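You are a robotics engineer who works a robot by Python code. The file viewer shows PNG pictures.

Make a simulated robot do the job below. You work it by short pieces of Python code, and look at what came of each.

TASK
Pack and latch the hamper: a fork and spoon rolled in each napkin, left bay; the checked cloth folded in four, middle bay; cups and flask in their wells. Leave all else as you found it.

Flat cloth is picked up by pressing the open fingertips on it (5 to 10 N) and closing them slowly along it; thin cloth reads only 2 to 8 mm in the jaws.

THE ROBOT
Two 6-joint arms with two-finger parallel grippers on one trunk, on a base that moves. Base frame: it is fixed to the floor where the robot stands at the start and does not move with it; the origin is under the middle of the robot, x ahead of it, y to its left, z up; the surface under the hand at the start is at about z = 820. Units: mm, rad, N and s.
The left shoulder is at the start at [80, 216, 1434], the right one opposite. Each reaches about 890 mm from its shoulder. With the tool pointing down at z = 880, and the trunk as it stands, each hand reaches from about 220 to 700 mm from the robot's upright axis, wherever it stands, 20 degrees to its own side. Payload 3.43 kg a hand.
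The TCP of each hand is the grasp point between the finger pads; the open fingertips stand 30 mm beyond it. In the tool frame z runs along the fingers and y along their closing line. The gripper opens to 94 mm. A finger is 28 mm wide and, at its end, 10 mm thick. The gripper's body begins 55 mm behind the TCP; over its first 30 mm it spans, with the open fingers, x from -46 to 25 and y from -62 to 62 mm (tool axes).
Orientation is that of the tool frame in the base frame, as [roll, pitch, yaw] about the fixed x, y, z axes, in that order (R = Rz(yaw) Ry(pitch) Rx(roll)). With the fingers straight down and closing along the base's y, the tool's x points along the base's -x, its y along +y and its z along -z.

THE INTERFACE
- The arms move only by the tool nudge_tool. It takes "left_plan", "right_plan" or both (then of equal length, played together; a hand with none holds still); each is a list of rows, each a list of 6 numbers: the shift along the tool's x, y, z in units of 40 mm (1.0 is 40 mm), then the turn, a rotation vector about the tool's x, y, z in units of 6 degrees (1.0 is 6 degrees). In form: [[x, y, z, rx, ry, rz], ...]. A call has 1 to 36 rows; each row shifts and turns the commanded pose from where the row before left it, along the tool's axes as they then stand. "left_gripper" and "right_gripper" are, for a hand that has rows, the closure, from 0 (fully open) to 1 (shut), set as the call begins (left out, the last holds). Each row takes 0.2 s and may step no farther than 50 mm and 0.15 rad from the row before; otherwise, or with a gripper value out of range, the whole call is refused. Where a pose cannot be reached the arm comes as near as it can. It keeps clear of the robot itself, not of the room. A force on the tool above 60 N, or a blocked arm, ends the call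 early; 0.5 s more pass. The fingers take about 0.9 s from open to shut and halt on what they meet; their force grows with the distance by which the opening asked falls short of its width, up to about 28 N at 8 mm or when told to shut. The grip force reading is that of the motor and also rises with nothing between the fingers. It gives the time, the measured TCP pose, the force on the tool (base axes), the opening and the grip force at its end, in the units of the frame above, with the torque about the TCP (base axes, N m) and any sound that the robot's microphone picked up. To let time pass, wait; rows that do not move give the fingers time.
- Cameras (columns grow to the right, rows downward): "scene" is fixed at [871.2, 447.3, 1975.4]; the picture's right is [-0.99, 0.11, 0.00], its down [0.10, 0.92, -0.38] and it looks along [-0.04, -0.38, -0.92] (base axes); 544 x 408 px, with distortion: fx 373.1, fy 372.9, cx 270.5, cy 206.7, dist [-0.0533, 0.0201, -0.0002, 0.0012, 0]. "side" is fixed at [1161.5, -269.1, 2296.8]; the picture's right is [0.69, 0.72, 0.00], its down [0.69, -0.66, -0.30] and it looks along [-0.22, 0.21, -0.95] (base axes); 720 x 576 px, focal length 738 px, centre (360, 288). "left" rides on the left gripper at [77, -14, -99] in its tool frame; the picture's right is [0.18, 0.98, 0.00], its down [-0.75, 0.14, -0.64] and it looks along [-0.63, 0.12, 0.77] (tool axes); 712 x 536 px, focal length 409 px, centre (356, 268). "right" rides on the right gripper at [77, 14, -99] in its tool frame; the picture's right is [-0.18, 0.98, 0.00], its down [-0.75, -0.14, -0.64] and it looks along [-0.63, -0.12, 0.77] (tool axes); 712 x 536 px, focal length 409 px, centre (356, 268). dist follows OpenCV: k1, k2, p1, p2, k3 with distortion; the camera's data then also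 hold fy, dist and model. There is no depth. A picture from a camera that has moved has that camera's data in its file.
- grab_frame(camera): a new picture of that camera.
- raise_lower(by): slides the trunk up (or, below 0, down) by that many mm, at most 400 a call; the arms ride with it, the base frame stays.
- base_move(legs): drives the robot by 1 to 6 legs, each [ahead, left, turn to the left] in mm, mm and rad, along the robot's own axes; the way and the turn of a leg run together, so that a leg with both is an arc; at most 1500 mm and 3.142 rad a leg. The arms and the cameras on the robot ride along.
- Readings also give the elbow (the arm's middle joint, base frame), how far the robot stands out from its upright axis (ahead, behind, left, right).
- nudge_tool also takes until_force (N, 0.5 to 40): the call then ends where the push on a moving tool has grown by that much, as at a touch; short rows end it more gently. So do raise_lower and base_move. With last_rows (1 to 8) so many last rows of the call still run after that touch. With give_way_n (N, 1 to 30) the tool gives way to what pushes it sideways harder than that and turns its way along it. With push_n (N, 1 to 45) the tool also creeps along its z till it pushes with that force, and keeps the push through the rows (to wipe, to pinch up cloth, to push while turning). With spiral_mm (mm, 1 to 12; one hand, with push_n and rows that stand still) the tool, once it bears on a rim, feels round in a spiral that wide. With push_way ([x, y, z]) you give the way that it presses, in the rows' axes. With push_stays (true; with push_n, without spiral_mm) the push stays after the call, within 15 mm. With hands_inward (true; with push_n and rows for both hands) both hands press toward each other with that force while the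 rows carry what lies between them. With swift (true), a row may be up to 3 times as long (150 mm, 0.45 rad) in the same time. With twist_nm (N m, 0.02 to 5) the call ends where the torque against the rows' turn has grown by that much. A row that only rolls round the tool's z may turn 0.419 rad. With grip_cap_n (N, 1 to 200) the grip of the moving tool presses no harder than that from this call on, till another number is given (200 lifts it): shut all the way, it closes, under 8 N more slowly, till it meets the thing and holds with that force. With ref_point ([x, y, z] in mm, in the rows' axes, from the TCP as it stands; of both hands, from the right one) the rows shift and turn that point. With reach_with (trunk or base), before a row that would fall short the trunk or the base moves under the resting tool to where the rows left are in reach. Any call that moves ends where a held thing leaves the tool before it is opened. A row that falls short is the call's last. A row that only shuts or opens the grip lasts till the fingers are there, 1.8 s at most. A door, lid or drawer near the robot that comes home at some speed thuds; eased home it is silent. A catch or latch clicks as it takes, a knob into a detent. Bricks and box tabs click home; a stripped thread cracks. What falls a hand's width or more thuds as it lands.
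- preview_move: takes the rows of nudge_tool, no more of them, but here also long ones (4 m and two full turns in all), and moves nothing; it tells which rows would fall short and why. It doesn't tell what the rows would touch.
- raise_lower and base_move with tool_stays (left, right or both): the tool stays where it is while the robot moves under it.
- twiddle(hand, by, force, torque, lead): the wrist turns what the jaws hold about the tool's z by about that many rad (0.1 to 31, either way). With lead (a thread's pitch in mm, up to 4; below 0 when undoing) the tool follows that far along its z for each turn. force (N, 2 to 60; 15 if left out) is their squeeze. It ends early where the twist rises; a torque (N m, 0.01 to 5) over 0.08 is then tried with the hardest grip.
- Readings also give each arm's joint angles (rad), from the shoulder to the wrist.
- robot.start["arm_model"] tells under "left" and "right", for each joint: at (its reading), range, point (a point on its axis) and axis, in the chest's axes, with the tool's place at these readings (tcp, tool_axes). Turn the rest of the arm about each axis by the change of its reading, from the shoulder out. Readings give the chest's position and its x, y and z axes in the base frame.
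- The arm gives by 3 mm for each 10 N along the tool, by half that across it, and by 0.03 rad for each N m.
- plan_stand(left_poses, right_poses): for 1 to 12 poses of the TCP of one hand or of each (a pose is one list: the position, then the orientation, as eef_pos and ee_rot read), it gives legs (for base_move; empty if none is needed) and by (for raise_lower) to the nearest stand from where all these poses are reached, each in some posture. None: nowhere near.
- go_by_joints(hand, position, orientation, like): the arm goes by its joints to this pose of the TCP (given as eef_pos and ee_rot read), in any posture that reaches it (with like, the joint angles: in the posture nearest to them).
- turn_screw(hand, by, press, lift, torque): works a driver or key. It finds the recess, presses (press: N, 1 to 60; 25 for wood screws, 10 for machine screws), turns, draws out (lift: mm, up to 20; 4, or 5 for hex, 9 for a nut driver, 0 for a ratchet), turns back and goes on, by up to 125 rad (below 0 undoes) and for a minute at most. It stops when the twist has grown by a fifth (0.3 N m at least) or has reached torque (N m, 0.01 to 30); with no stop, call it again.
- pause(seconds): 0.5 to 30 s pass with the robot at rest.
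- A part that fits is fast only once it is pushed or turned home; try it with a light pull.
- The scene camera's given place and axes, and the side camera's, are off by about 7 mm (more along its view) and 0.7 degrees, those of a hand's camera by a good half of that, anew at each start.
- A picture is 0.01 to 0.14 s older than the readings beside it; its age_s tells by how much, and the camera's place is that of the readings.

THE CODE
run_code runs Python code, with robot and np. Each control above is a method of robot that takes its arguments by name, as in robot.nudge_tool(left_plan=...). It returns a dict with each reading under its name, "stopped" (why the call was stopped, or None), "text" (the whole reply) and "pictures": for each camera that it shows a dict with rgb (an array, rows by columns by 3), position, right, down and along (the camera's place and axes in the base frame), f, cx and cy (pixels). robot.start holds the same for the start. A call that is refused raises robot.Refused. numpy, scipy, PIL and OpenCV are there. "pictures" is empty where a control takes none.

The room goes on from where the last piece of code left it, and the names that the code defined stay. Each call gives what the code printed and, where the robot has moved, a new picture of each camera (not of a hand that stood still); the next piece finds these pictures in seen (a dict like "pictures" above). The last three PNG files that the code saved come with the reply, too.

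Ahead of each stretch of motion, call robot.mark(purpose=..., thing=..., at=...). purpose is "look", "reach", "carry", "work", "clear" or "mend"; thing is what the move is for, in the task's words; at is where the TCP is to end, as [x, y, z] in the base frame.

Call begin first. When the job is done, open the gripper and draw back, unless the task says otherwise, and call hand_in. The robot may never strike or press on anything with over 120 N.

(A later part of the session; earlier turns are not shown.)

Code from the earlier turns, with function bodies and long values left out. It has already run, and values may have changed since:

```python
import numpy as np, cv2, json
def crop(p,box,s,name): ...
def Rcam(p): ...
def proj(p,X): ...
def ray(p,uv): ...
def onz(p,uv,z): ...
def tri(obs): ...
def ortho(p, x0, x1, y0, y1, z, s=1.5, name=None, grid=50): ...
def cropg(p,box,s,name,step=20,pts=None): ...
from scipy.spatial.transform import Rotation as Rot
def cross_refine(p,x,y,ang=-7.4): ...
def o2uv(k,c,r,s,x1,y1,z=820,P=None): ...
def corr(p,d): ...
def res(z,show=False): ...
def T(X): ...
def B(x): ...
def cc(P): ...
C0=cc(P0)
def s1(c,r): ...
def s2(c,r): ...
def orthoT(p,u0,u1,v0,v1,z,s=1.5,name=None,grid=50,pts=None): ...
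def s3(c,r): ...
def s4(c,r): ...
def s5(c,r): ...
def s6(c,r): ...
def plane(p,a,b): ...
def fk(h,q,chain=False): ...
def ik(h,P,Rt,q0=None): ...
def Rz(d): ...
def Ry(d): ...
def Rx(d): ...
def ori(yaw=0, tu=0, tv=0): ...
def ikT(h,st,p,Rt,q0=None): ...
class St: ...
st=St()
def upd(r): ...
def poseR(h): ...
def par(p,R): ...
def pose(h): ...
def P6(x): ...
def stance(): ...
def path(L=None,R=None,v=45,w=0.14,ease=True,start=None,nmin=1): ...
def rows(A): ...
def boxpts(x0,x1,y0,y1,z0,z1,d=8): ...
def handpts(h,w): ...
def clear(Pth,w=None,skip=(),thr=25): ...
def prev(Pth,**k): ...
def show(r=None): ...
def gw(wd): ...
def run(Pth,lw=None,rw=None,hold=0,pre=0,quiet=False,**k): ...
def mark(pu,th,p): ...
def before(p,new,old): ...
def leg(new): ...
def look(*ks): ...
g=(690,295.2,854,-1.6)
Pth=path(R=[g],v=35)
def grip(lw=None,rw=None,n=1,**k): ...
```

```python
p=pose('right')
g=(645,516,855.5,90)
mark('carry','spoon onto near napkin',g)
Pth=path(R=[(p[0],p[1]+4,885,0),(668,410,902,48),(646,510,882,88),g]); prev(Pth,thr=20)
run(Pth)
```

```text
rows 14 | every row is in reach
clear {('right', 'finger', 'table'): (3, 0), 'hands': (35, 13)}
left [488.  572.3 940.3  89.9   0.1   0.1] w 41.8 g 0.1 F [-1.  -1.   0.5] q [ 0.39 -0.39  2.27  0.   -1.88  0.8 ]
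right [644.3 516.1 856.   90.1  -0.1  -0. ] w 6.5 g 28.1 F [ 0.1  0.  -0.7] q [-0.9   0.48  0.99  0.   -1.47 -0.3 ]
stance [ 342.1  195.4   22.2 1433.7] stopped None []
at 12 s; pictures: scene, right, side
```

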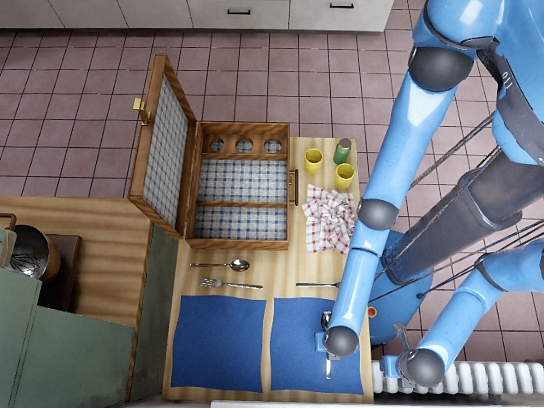

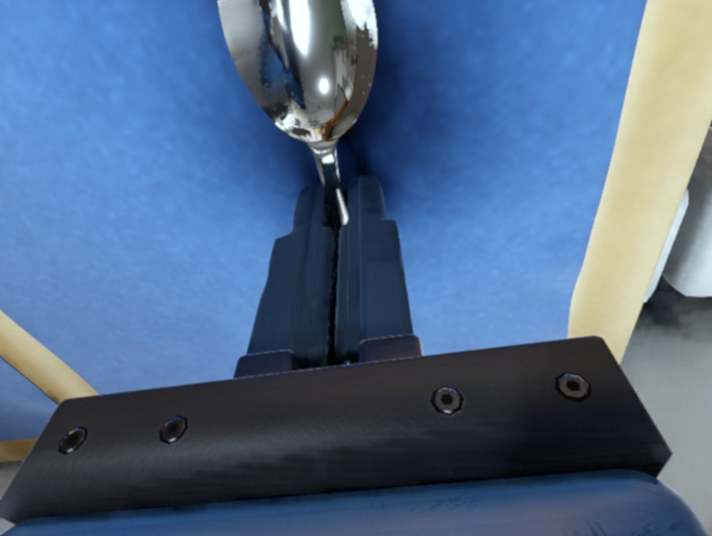

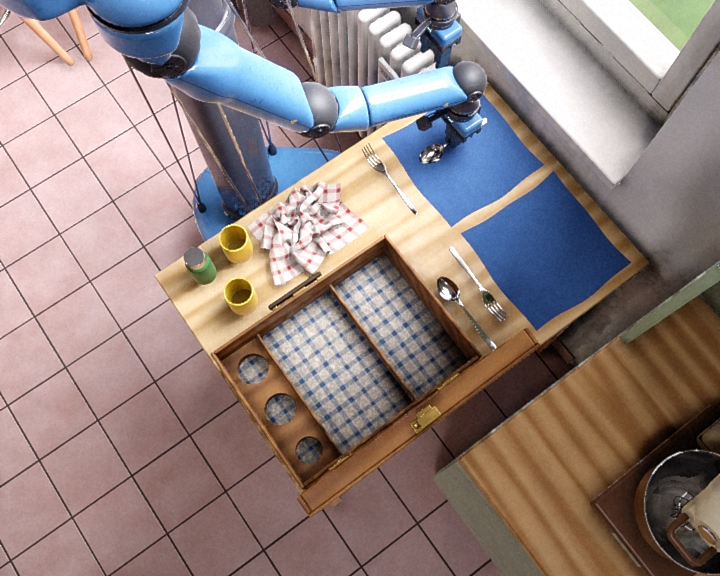

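```python
mark('clear','spoon',pose('right'))
grip(rw=30)
g=(641,344,855,-0.6)
mark('reach','near fork',g)
Pth=path(R=[(644.5,513,882,89),(643,430,895,45),(641,348,880,2),g]); print(clear(Pth,thr=15))
run(Pth)
PB=look('right')
orthoT(st.pics['right'],560,740,280,420,831,5,'a.png',10)
```

```text
left [488.1 572.4 940.2  89.9   0.1   0.1] w 41.8 g 0.1 F [-0.9 -1.   0.5] q [ 0.39 -0.39  2.27  0.   -1.88  0.8 ]
right [644.6 515.9 856.1  90.1   0.2   0. ] w 30.6 g 0.0 F [ 0.   0.4 -0.7] q [-0.9   0.48  1.   -0.   -1.47 -0.29]
stance [ 342.1  195.6   22.2 1433.7] stopped None []
{('right', 'finger', 'table'): (4, 14), 'hands': (34, 1)}
left [488.2 572.5 940.2  89.9   0.1   0.1] w 41.8 g 0.1 F [-1.  -1.   0.5] q [ 0.39 -0.39  2.27  0.   -1.88  0.8 ]
right [640.9 344.5 854.5  -0.5   0.1   0.1] w 30.6 g 0.1 F [-1.4  0.2  0.5] q [-0.76 -0.02  1.67  0.   -1.65  1.16]
stance [ 342.2  195.7   22.2 1433.7] stopped None []
at 16 s; pictures: scene, right, side, a.png
```

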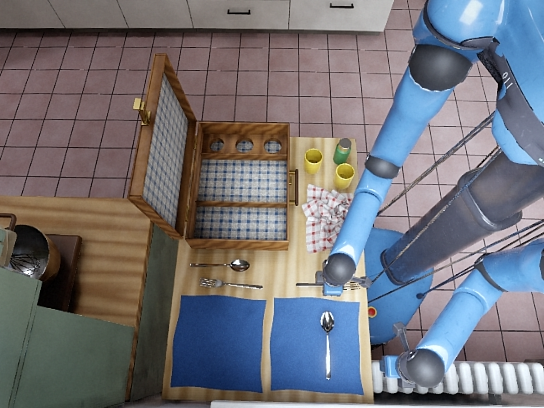

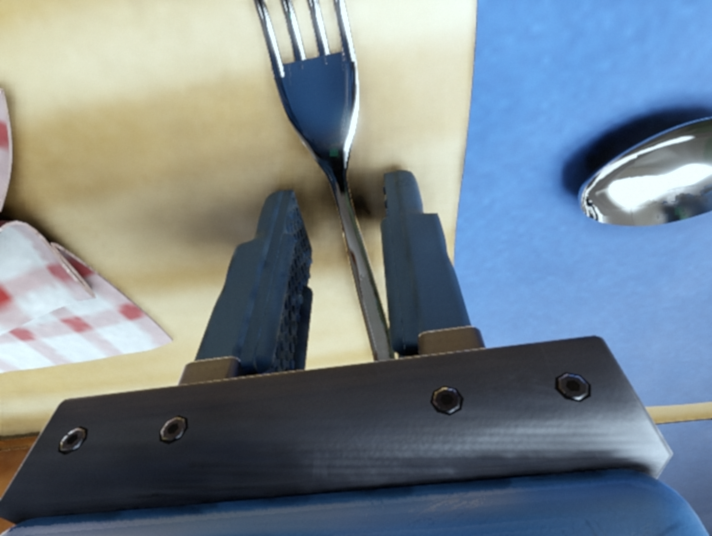

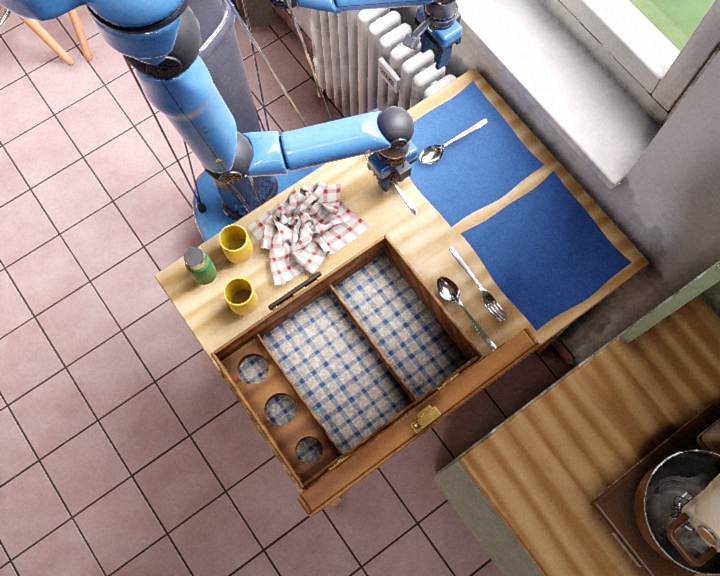

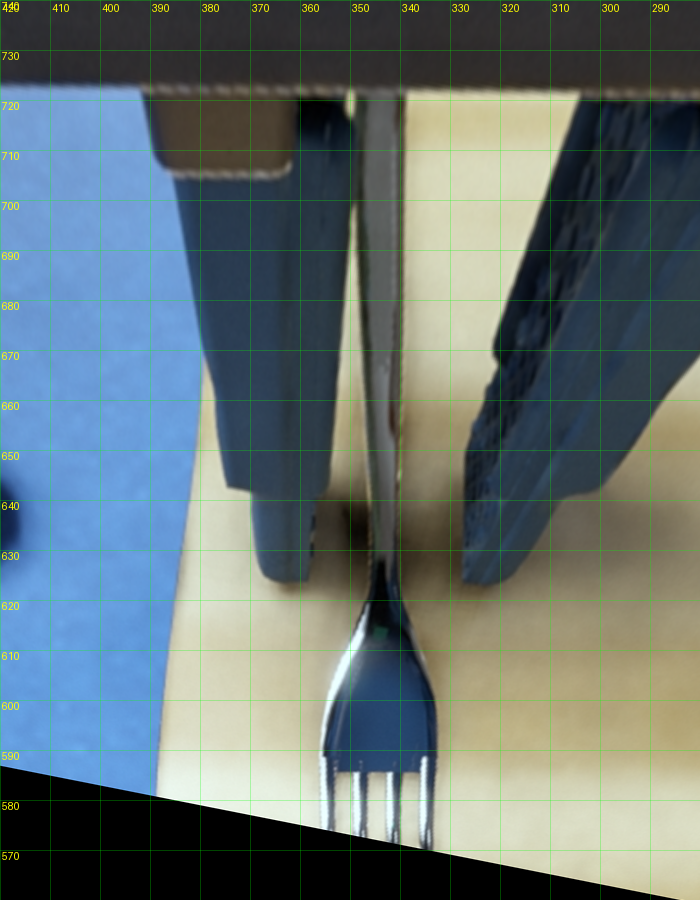

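```python
grip(rw=0)
PC=look()
a=orthoT(st.pics['scene'],520,830,360,680,828,3,'a.png',20)
b=orthoT(st.pics['side'],520,830,360,680,828,3,'b.png',20)
```

```text
left [488.1 572.3 940.3  89.9   0.1   0.1] w 41.8 g 0.2 F [-1.1 -0.9  0.5] q [ 0.39 -0.39  2.27  0.   -1.88  0.8 ]
right [641.  344.3 855.   -0.5   0.    0.1] w 6.5 g 27.9 F [-1.4  0.2  0. ] q [-0.76 -0.02  1.67  0.   -1.65  1.16]
stance [ 342.2  195.4   22.2 1433.7] stopped None []
at 17 s; pictures: scene, right, side, a.png, b.png
```

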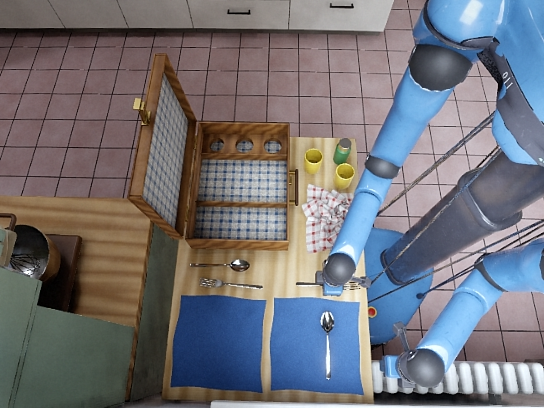

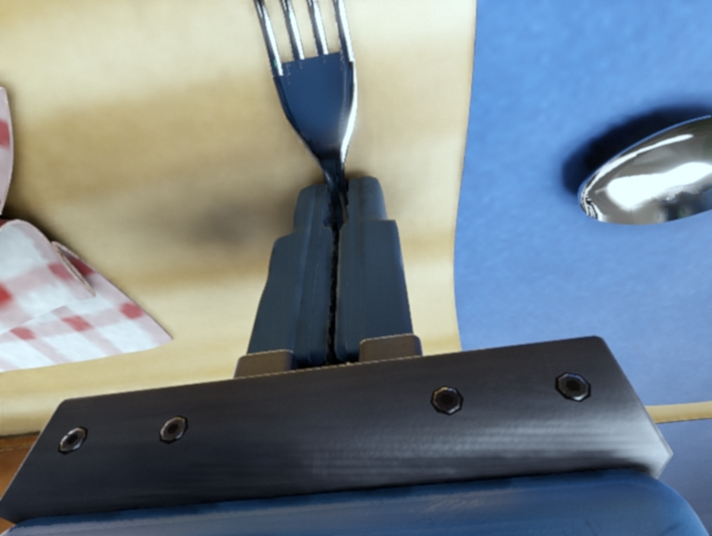

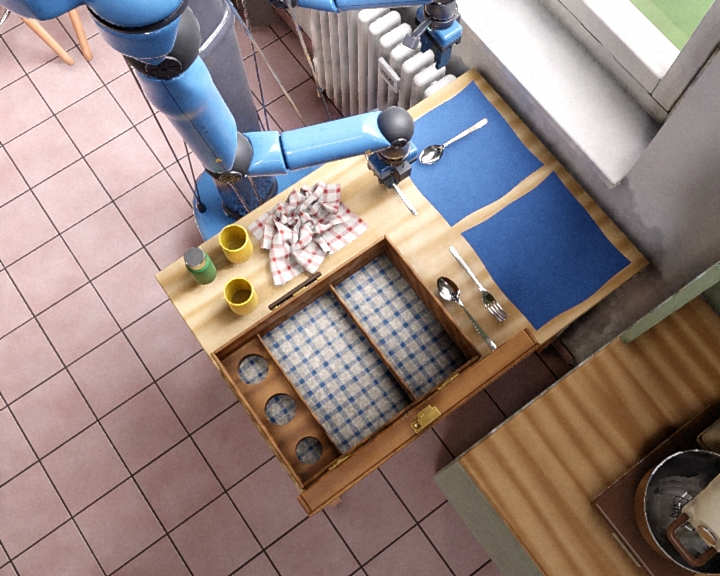

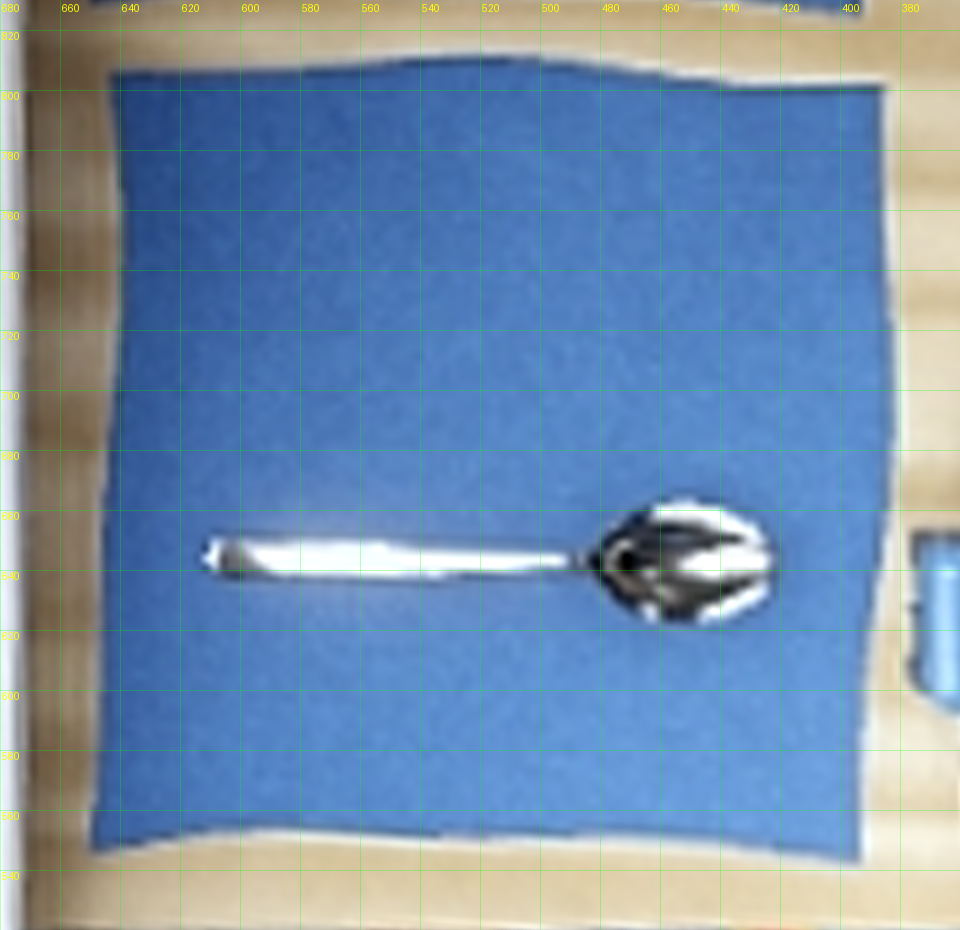

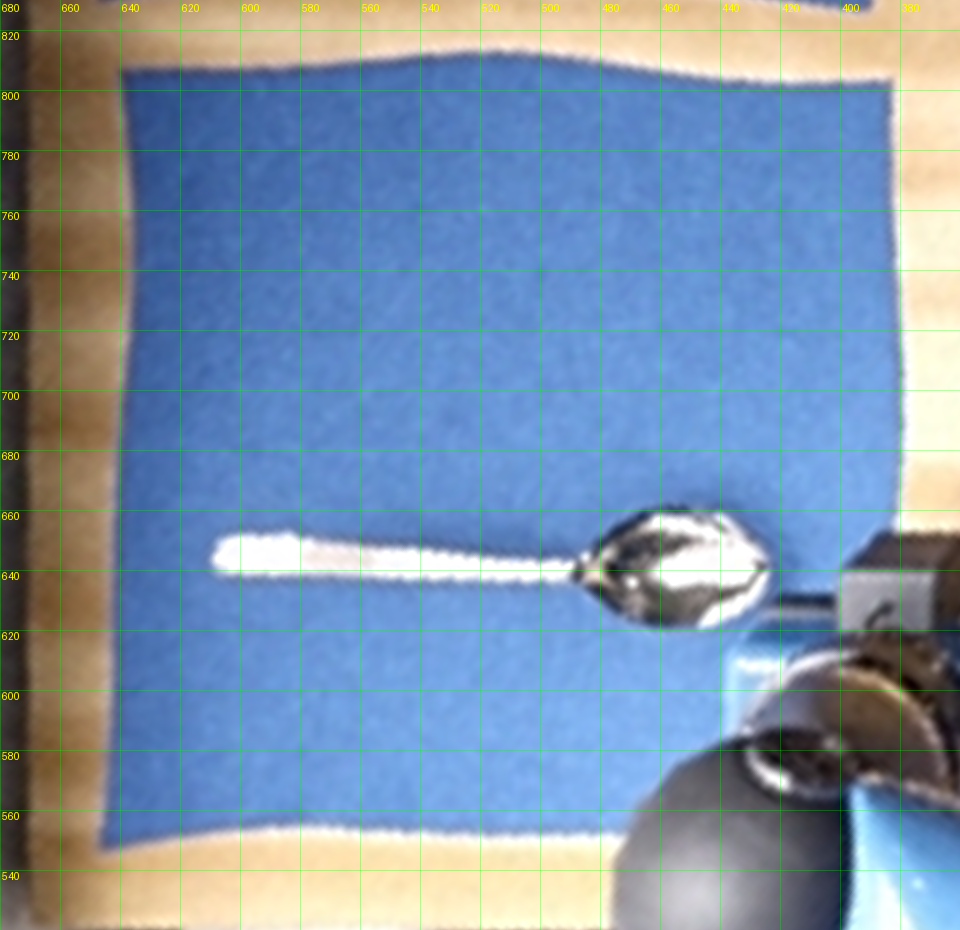

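```python
p=pose('right')
g=(644.5,520,864,90)
mark('carry','fork onto the spoon on near napkin',g)
Pth=path(R=[(p[0],p[1]+3,885,0),(643,430,905,48),(644.5,515,893,89),(644.5,520,873,90)]); print(clear(Pth,thr=15))
run(Pth,quiet=True)
run(path(R=[g],v=3,ease=False),until_force=5)
```

```text
{('right', 'finger', 'table'): (4, 0), 'hands': (33, 14)}
left [488.1 572.3 940.2  89.9   0.1   0.1] w 41.8 g 0.1 F [-1.  -1.  -0.3] q [ 0.39 -0.39  2.27  0.   -1.88  0.8 ]
right [644.6 520.2 865.8  89.9  -0.1   0.2] w 6.5 g 27.9 F [ 0.2 -0.7  1.1] q [-0.9   0.48  1.01  0.   -1.5  -0.29]
stance [ 342.3  195.4   22.2 1433.6] stopped stopped in row 3 (right hand): the force on the tool changed by as much as was asked; the commanded pose now lies on the row's line, as far along as the tool got []
at 21 s; pictures: scene, right, side
```

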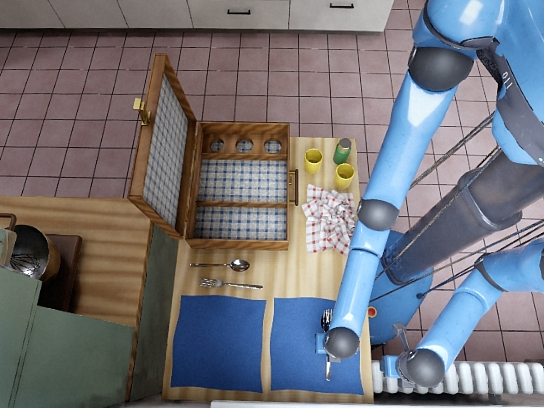

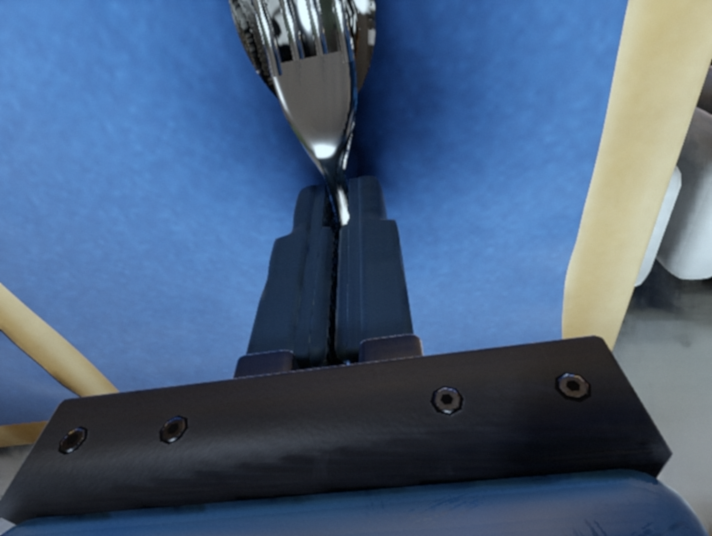

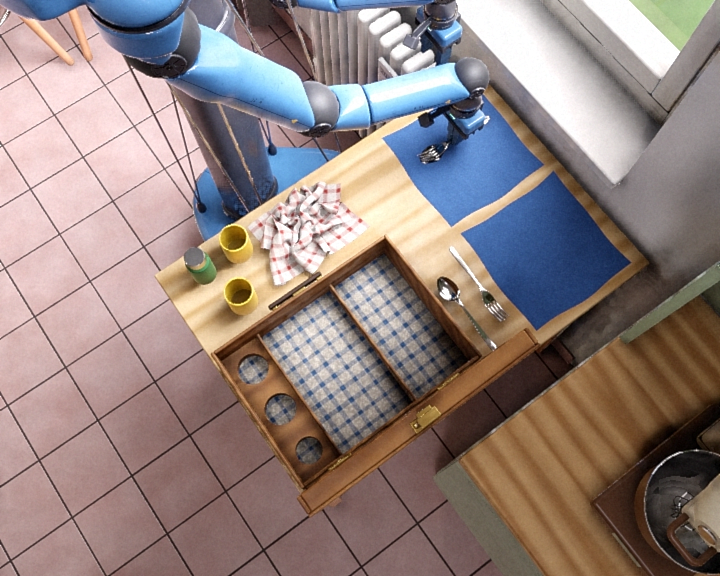

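```python
mark('clear','fork',pose('right'))
grip(rw=30)
gl=(570.5,600,864,90); gr=(565.5,430,864,90)
mark('reach','near edge of the near napkin',gr)
pl=pose('left')
Pth=path(L=[(pl[0],pl[1]+2,938,90),(495,590,930,90),(550,600,895,90),gl],R=[(644,515,890,90),(615,455,895,90),(572,430,884,90),gr],v=35); prev(Pth,thr=20)
```

```text
left [488.1 572.4 940.2  89.9   0.1   0.1] w 41.8 g 0.0 F [-1.  -1.  -0.3] q [ 0.39 -0.39  2.27  0.   -1.88  0.8 ]
right [644.6 519.3 865.5  89.9  -0.2   0.2] w 29.5 g 0.1 F [ 0.2 -0.6  0.4] q [-0.9   0.48  1.02  0.   -1.5  -0.29]
stance [ 342.2  195.5   22.2 1433.6] stopped None []
rows 7 | right hand would fall short: row 6, 7 (row 6: the arm would meet the robot's body; short by 16.0 mm and 0.0 rad; no clear posture reaches the last pose from here; it does with the base 0.0 mm ahead and 100.0 to the left; it does with the tool turned by [-0.157, 0.209, 0.0] rad about the base axes; with reach_with the robot looks for a place from which the rows are in reach)
clear {('right', 'finger', 'table'): (14, 7), 'hands': (19, 5), ('left', 'body', 'sill'): (13, 6), ('left', 'finger', 'table'): (14, 7)}
at 22 s; pictures: scene, right, side
```

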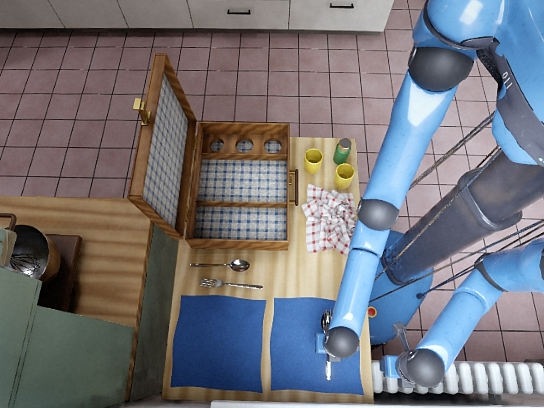

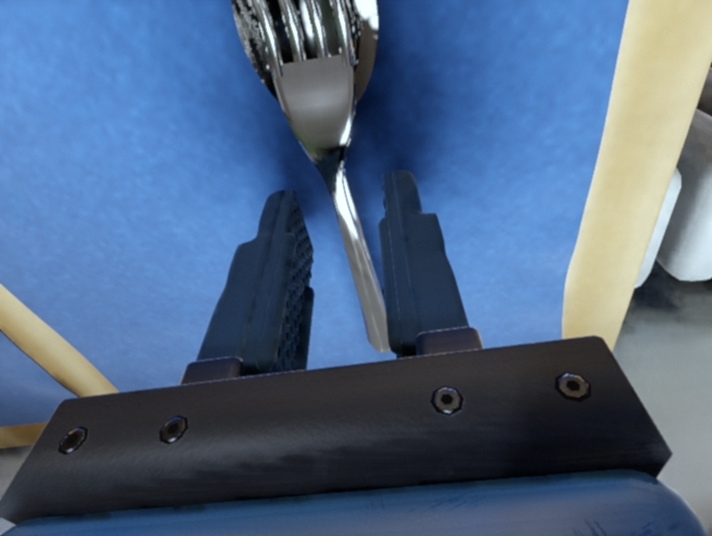

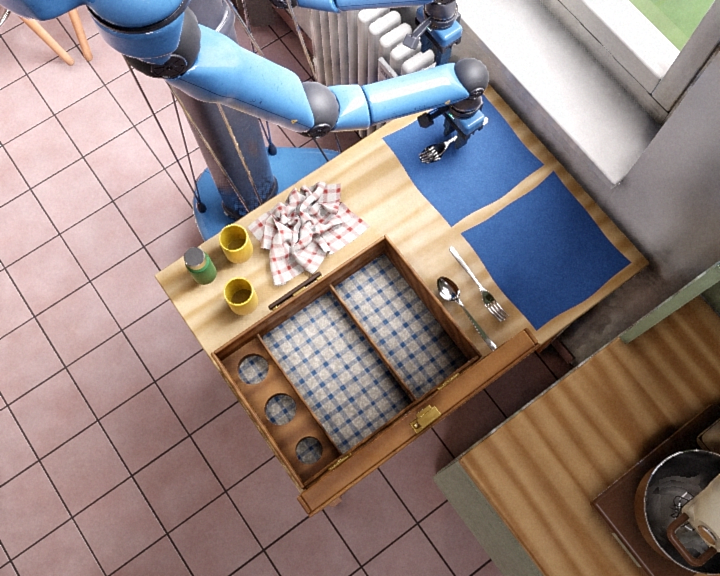

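```python
def pv(L=None,R=None,**k):
    Pth=path(L,R,**k); r=robot.preview_move(**{h+'_plan':rows(A) for h,A in Pth.items()}); return r['text'][:230]
for vr,tv in[(420,0),(414,0),(408,0),(430,8),(425,6)]:
    print(vr,tv,pv([(pl[0],pl[1]+2,938,90),(495,590,930,90),(550,600,895,90),(570.5,600,864,90),(570.5,600,850,90),(620,600,900,90),(660,600,875,90),(790,600,850,90)],[(644,515,890,90),(615,445,895,90,0,tv),(572,vr,884,90,0,tv),(565.5,vr,864,90,0,tv),(565.5,vr,850,90,0,tv),(615,vr,900,90,0,tv),(660,vr,875,90,0,tv),(785,vr,850,90,0,tv)]))
```

```text
420 0 right hand would fall short: row 5 (row 5: the arm would meet the robot's body; short by 16.0 mm and 0.0 rad; another posture of the arm reaches the last pose; with reach_with the robot looks for a place from which the rows are in
414 0 right hand would fall short: row 5 (row 5: the arm would meet the robot's body; short by 13.0 mm and 0.0 rad; another posture of the arm reaches the last pose; with reach_with the robot looks for a place from which the rows are in
408 0 right hand would fall short: row 5 (row 5: the arm would meet the robot's body; short by 11.0 mm and 0.0 rad; another posture of the arm reaches the last pose; with reach_with the robot looks for a place from which the rows are in
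430 8 right hand would fall short: row 5 (row 5: the arm would meet the robot's body; short by 9.0 mm and 0.0 rad; another posture of the arm reaches the last pose; with reach_with the robot looks for a place from which the rows are in 
425 6 right hand would fall short: row 5 (row 5: the arm would meet the robot's body; short by 10.0 mm and 0.0 rad; another posture of the arm reaches the last pose; with reach_with the robot looks for a place from which the rows are in
at 22 s; pictures: scene, side
```

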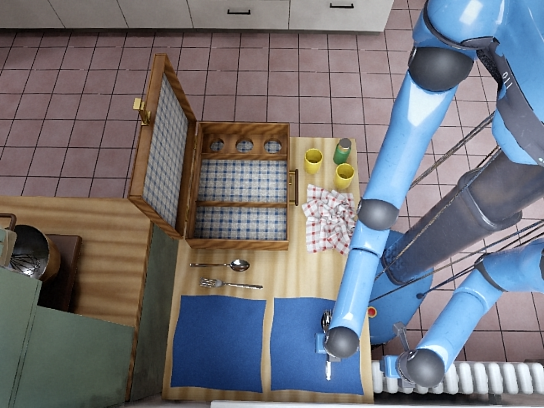

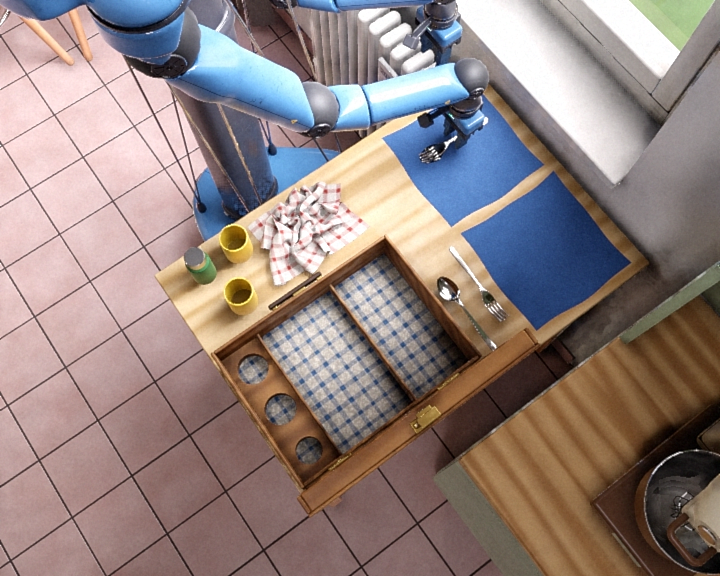

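```python
def pvr(Ls,Rs):
    a={}
    if Ls is not None: a['left_plan']=rows(np.array([pose('left')]+[P6(x) for x in Ls]))
    if Rs is not None: a['right_plan']=rows(np.array([pose('right')]+[P6(x) for x in Rs]))
    return robot.preview_move(**a)['text'][:400]
Rs=[(644,515,890,90),(640,425,895,90),(566,425,884,90),(566,425,850,90)]
print('R alone',pvr(None,Rs))
print('L away ',pvr([(400,600,930,90),(400,680,900,90),(400,680,900,90),(400,680,900,90)],Rs))
print('L pinch',pvr([(488,600,930,90),(488,600,900,90),(570,600,884,90),(570,600,850,90)],Rs))
for vr in(425,410,395,380,360):
    print(vr,pvr([(488,600,930,90),(488,600,900,90),(570,600,884,90),(570,600,850,90)],[(644,515,890,90),(640,vr,895,90),(566,vr,884,90),(566,vr,850,90)])[:150])
print('L alone',pvr([(488,600,930,90),(488,600,900,90),(570,600,884,90),(570,600,850,90)],None))
```

```text
R alone right hand would fall short: row 3, 4 (row 3: the arm would meet the robot's body; short by 11.0 mm and 0.0 rad; no clear posture reaches the last pose from here; it does with the base 0.0 mm ahead and 100.0 to the left; it does with the tool turned by [-0.157, 0.209, 0.0] rad about the base axes; with reach_with the robot looks for a place from which the rows are in reach)
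L away  left hand would fall short: row 1, 2, 3, 4 (row 1: the arm would meet the robot's body; short by 89.0 mm and 0.0 rad; no clear posture reaches the last pose from here; it does with the base -71.0 mm ahead and 71.0 to the left; it does with the tool turned by [-0.209, -0.157, 0.0] rad about the base axes; with reach_with the robot looks for a place from which the rows are in reach)
right hand would
L pinch right hand would fall short: row 3, 4 (row 3: the arm would meet the robot's body; short by 11.0 mm and 0.0 rad; no clear posture reaches the last pose from here; it does with the base 0.0 mm ahead and 100.0 to the left; it does with the tool turned by [-0.157, 0.209, 0.0] rad about the base axes; with reach_with the robot looks for a place from which the rows are in reach)
425 right hand would fall short: row 3, 4 (row 3: the arm would meet the robot's body; short by 11.0 mm and 0.0 rad; no clear posture reaches the last pos
410 right hand would fall short: row 3, 4 (row 3: the arm would meet the robot's body; short by 8.0 mm and 0.0 rad; no clear posture reaches the last pose
395 right hand would fall short: row 3, 4 (row 3: the arm would meet the robot's body; short by 5.0 mm and 0.0 rad; no clear posture reaches the last pose
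380 every row is in reach
360 every row is in reach
L alone every row is in reach
at 22 s; pictures: scene, side
```

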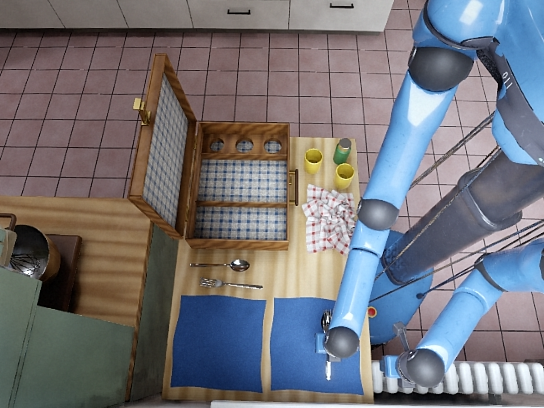

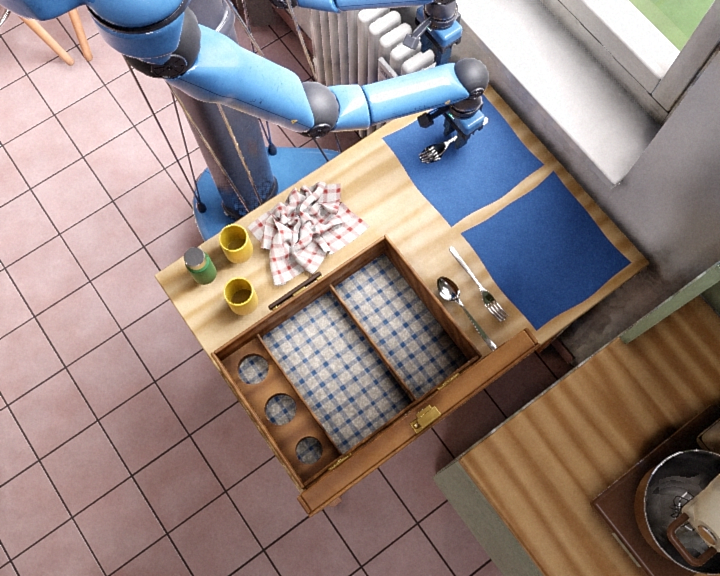

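```python
PD=look('scene','side')
# right front rod: plane from start scene picture + plane from the present side picture, in the robot frame
def torobot(n,o,x,y,hd):
    Rm=Rot.from_euler('z',-hd).as_matrix(); return Rm@n,Rm@(o-np.array([x,y,0]))
n1,o1=plane(C0['scene'],s3(330,258),s3(720,0))
cropg(PD['side'],(100,60,330,260),5,'a.png',10)
cropg(PD['scene'],(340,100,544,400),4,'b.png',10)
ST2=(342.2,195.5,33)
l0=before((570.5,598,890,90),ST2,stance()); r0=before((565.5,428,890,90),ST2,stance()); print(l0,r0)
Pth=path(L=[(490,572,938,90),(520,570,925,88),(590,562,905,83),l0],R=[(644,516,890,89),(632,455,895,86),(612,400,892,81),r0],v=38); prev(Pth,thr=30)
```

```text
[642.12643114 547.83736837 890.          79.15148911  -0.           0.        ] [605.21959261 381.8166309  890.          79.15148911  -0.           0.        ]
rows 7 | every row is in reach
clear {('right', 'finger', 'table'): (15, 0), 'hands': (8, 4)}
at 22 s; pictures: scene, side, a.png, b.png
```

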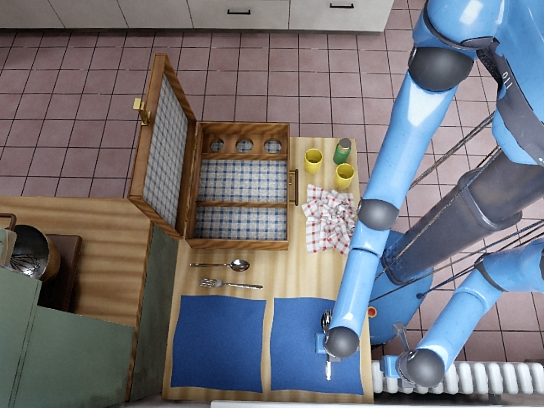

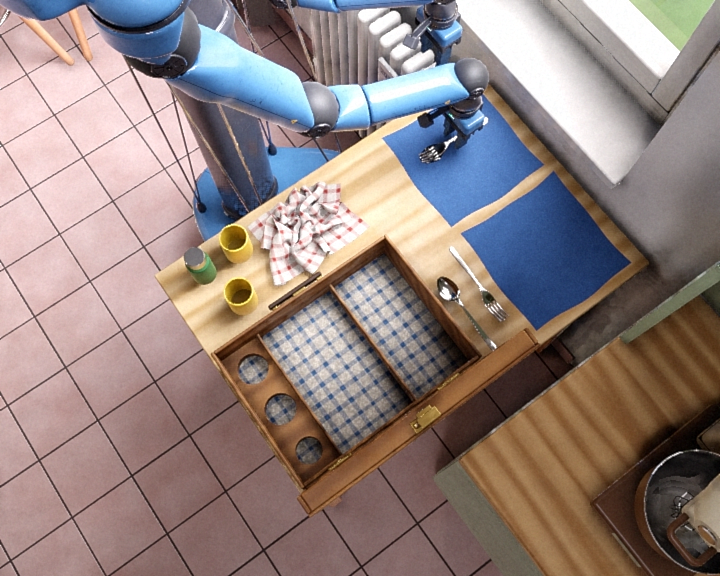

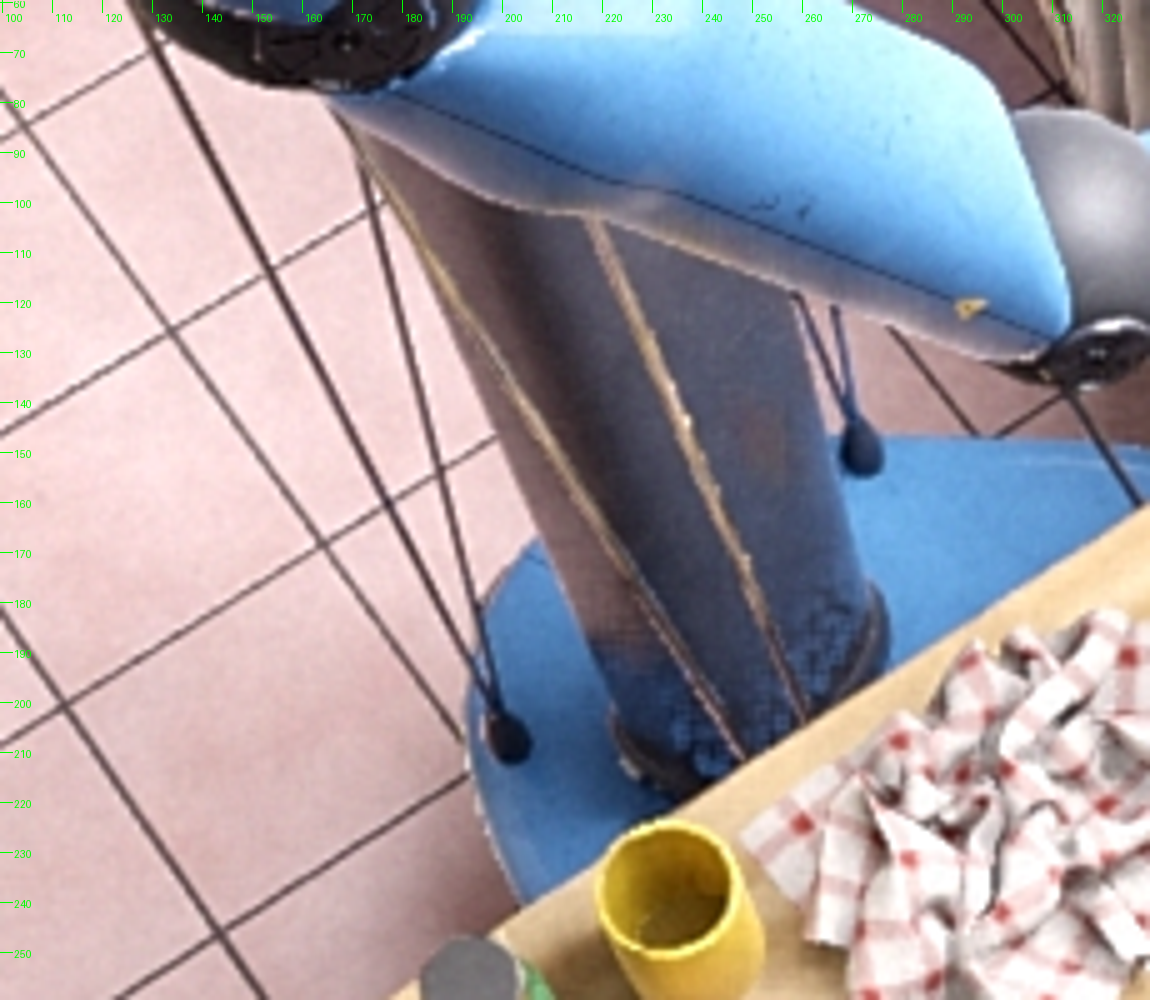

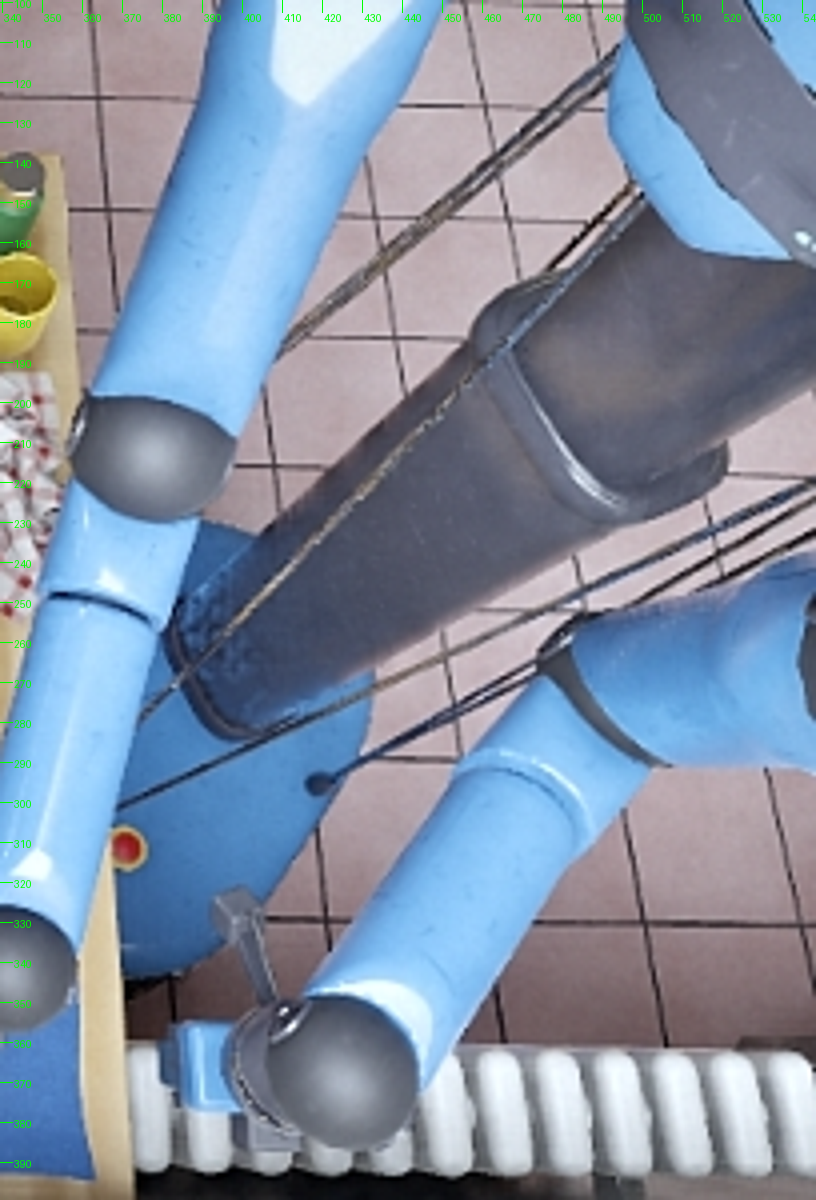

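```python
def s7(c,r): return (100+c/5-.5,60+r/5-.5)
x,y,hd=st.r['robot x, y, heading']
for nm,pb in {'a':(s7(345,120),s7(745,760)),'b':(s7(597,225),s7(805,720))}.items():
    n2,o2=torobot(*plane(PD['side'],*pb),x,y,hd)
    for zz in(283,780,820):
        X=np.linalg.solve(np.array([n1,n2,[0,0,1]]),[n1@o1,n2@o2,zz]); print(nm,np.round(X),'u now',round(346+(Rz(22.2)@X)[0]),'u at 33',round(346+(Rz(33)@X)[0]))
Pth=path(L=[(489,572,939,90),(500,572,932,89),(570,563,908,84),l0],R=[(644,516,890,89),(636,450,895,86),(616,392,892,81),r0],v=38); prev(Pth,thr=30)
```

```text
a [ 147. -168.  283.] u now 545 u at 33 560
a [  26. -156.  780.] u now 429 u at 33 453
a [  16. -155.  820.] u now 420 u at 33 444
b [ 147. -168.  283.] u now 545 u at 33 561
b [  69. -134.  780.] u now 460 u at 33 477
b [  62. -131.  820.] u now 453 u at 33 470
rows 8 | every row is in reach
clear {('right', 'finger', 'table'): (15, 0), 'hands': (18, 6)}
at 22 s; pictures: scene, side
```

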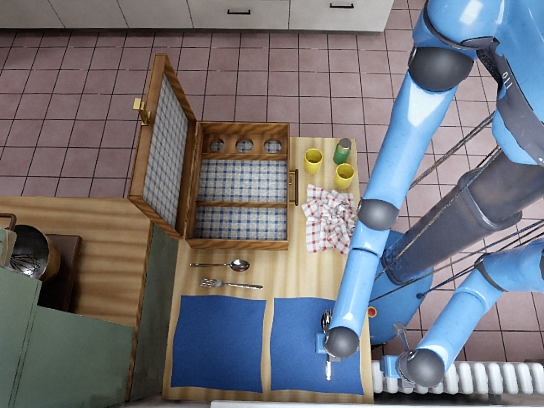

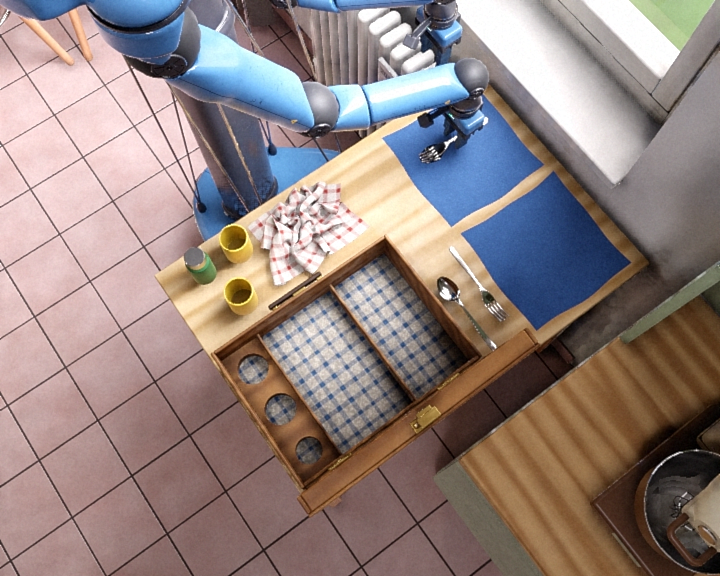

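```python
mark('reach','near edge of the near napkin',(565.5,428,890))
run(Pth,lw=30,quiet=True)
r=upd(robot.base_move(legs=[[0,0,float(np.radians(33-stance()[2]))]])); show()
PE=look()
orthoT(PE['left'],500,700,520,700,821.5,4,'a.png',10)
orthoT(PE['right'],500,700,350,530,821.5,4,'b.png',10)
```

```text
left [571.1 597.1 890.4  90.    0.1   0.1] w 29.9 g 0.1 F [-0.9 -0.3  0.1] q [-0.   -0.07  1.84  0.   -1.76  1.  ]
right [565.8 427.5 890.6  90.3   0.2  -0.3] w 29.5 g 0.0 F [ 0.   0.4 -0.2] q [-0.9   0.05  1.71 -0.   -1.76 -0.11]
stance [ 343.3  194.3   32.8 1433.7] stopped None []
at 25 s; pictures: scene, right, left, side, a.png, b.png
```

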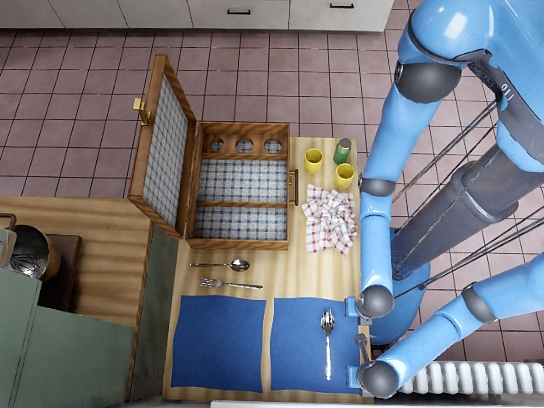

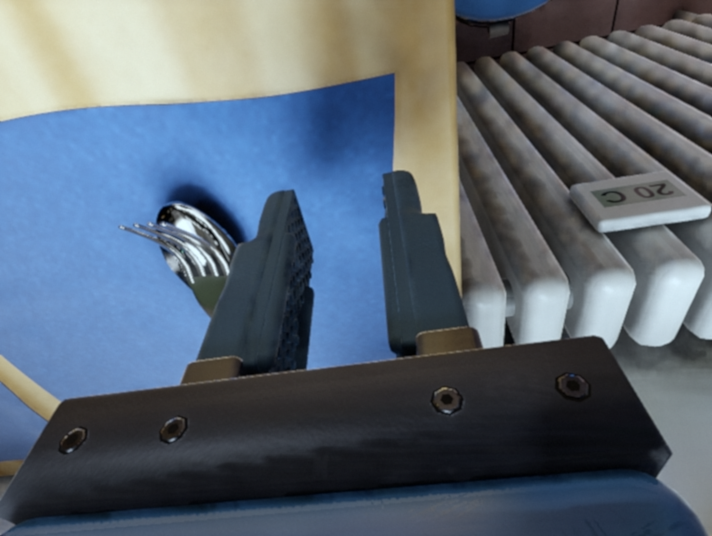

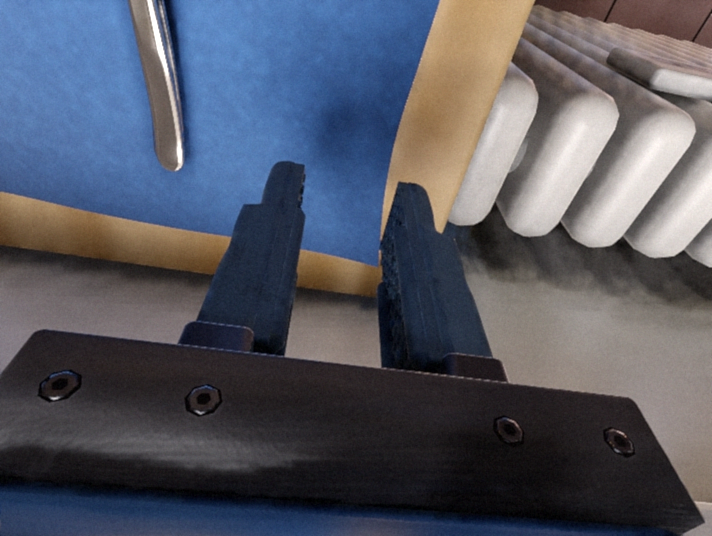

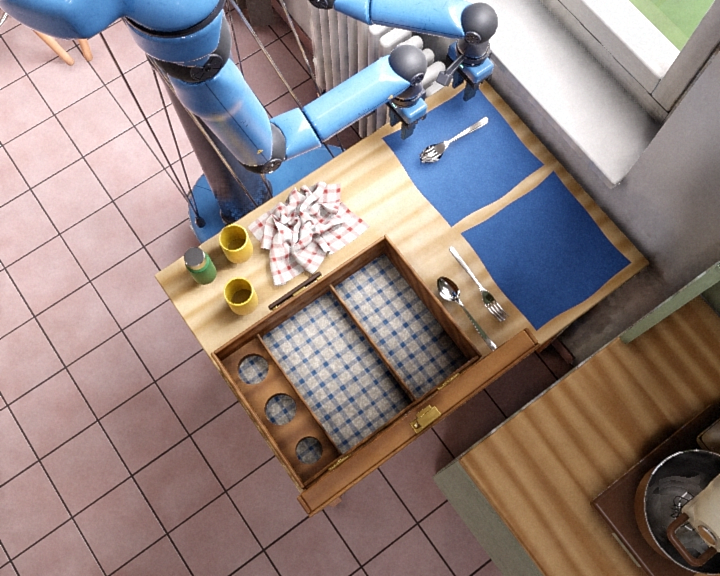

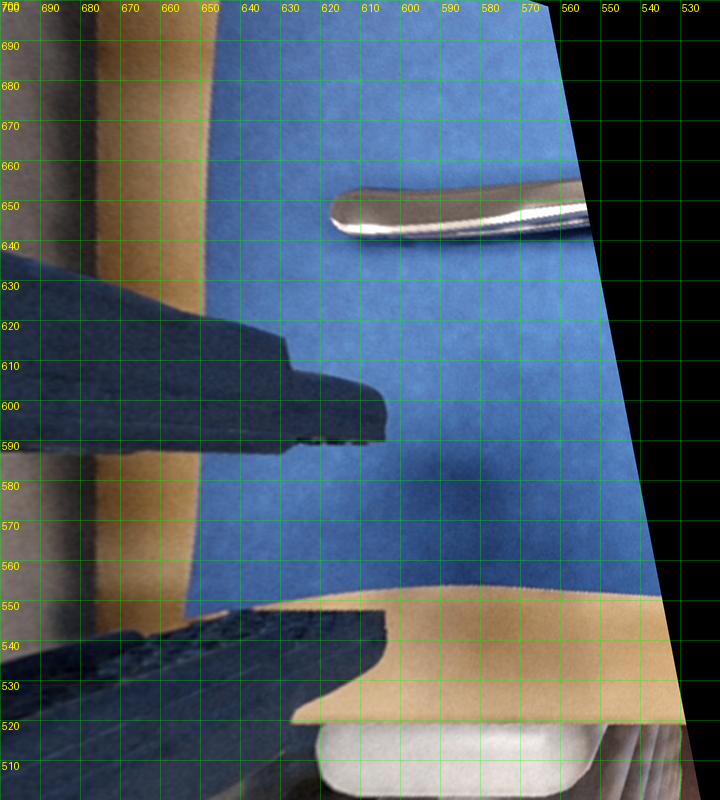

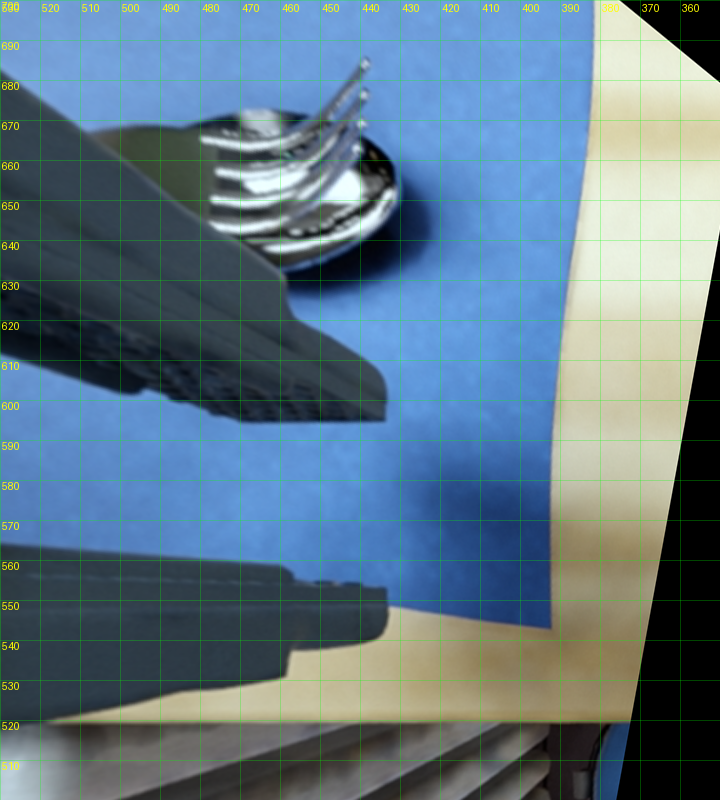

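```python
gl=(570.5,599,855.5,90); gr=(564,428,855.5,90)
mark('reach','near edge of the near napkin',gr)
run(path([gl],[gr],v=25),quiet=True)
def press(hs,F=7,n=4,w=None,quiet=False,**k):
    a={h+'_plan':[[0.]*6]*n for h in hs}
    if w is not None: a.update({h+'_gripper':gw(w) for h in hs})
    r=upd(robot.nudge_tool(**a,push_n=F,**k))
    if not quiet: show()
    return r
mark('work','pinch up the near edge of the near napkin',(564,428,851))
r=press(['left','right'],7,4); print(r['text'][:300])
for w in(21,12): press(['left','right'],7,1,w,quiet=True)
press(['left','right'],7,2,0)
```

```text
left [569.9 599.8 851.1  90.    0.1   0.1] w 29.9 g 0.1 F [-1.6 -0.6  9. ] q [ 0.   -0.07  1.71 -0.   -1.64  1.  ]
right [563.  428.4 851.3  90.3   0.3  -0.3] w 29.5 g 0.1 F [-0.  -0.4  3.3] q [-0.9   0.05  1.58 -0.   -1.64 -0.1 ]
stance [ 341.5  194.4   32.9 1433.8] stopped None []
t: 27.5
left_eef_pos: [642.1, 521.8, 851.1]
left_ee_rot: [-3.14, 0.002, -1.7]
left_wrist_force: [-1.7, -0.4, 9.0]
left_mean force: [-1.23, -0.19, 3.81]
left_torque: [-0.11, -0.02, 0.18]
left_width: 29.9
left_grip_force: 0.1
left_joint angles: [0.002, -0.07, 0.0, 1.714, -0.002, -1.642, 0.995]
left_el
left [569.6 599.8 851.2  90.    0.1   0.1] w 0.0 g 21.8 F [-1.4  0.1  7.3] q [ 0.   -0.07  1.71  0.   -1.64  0.99]
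right [562.8 428.5 851.2  89.9   0.2   0.1] w 1.1 g 1.3 F [ 0.8 -1.2  8.4] q [-0.9   0.05  1.58 -0.   -1.63 -0.1 ]
stance [ 341.4  194.2   32.8 1433.8] stopped None []
at 34 s; pictures: scene, right, left, side
```

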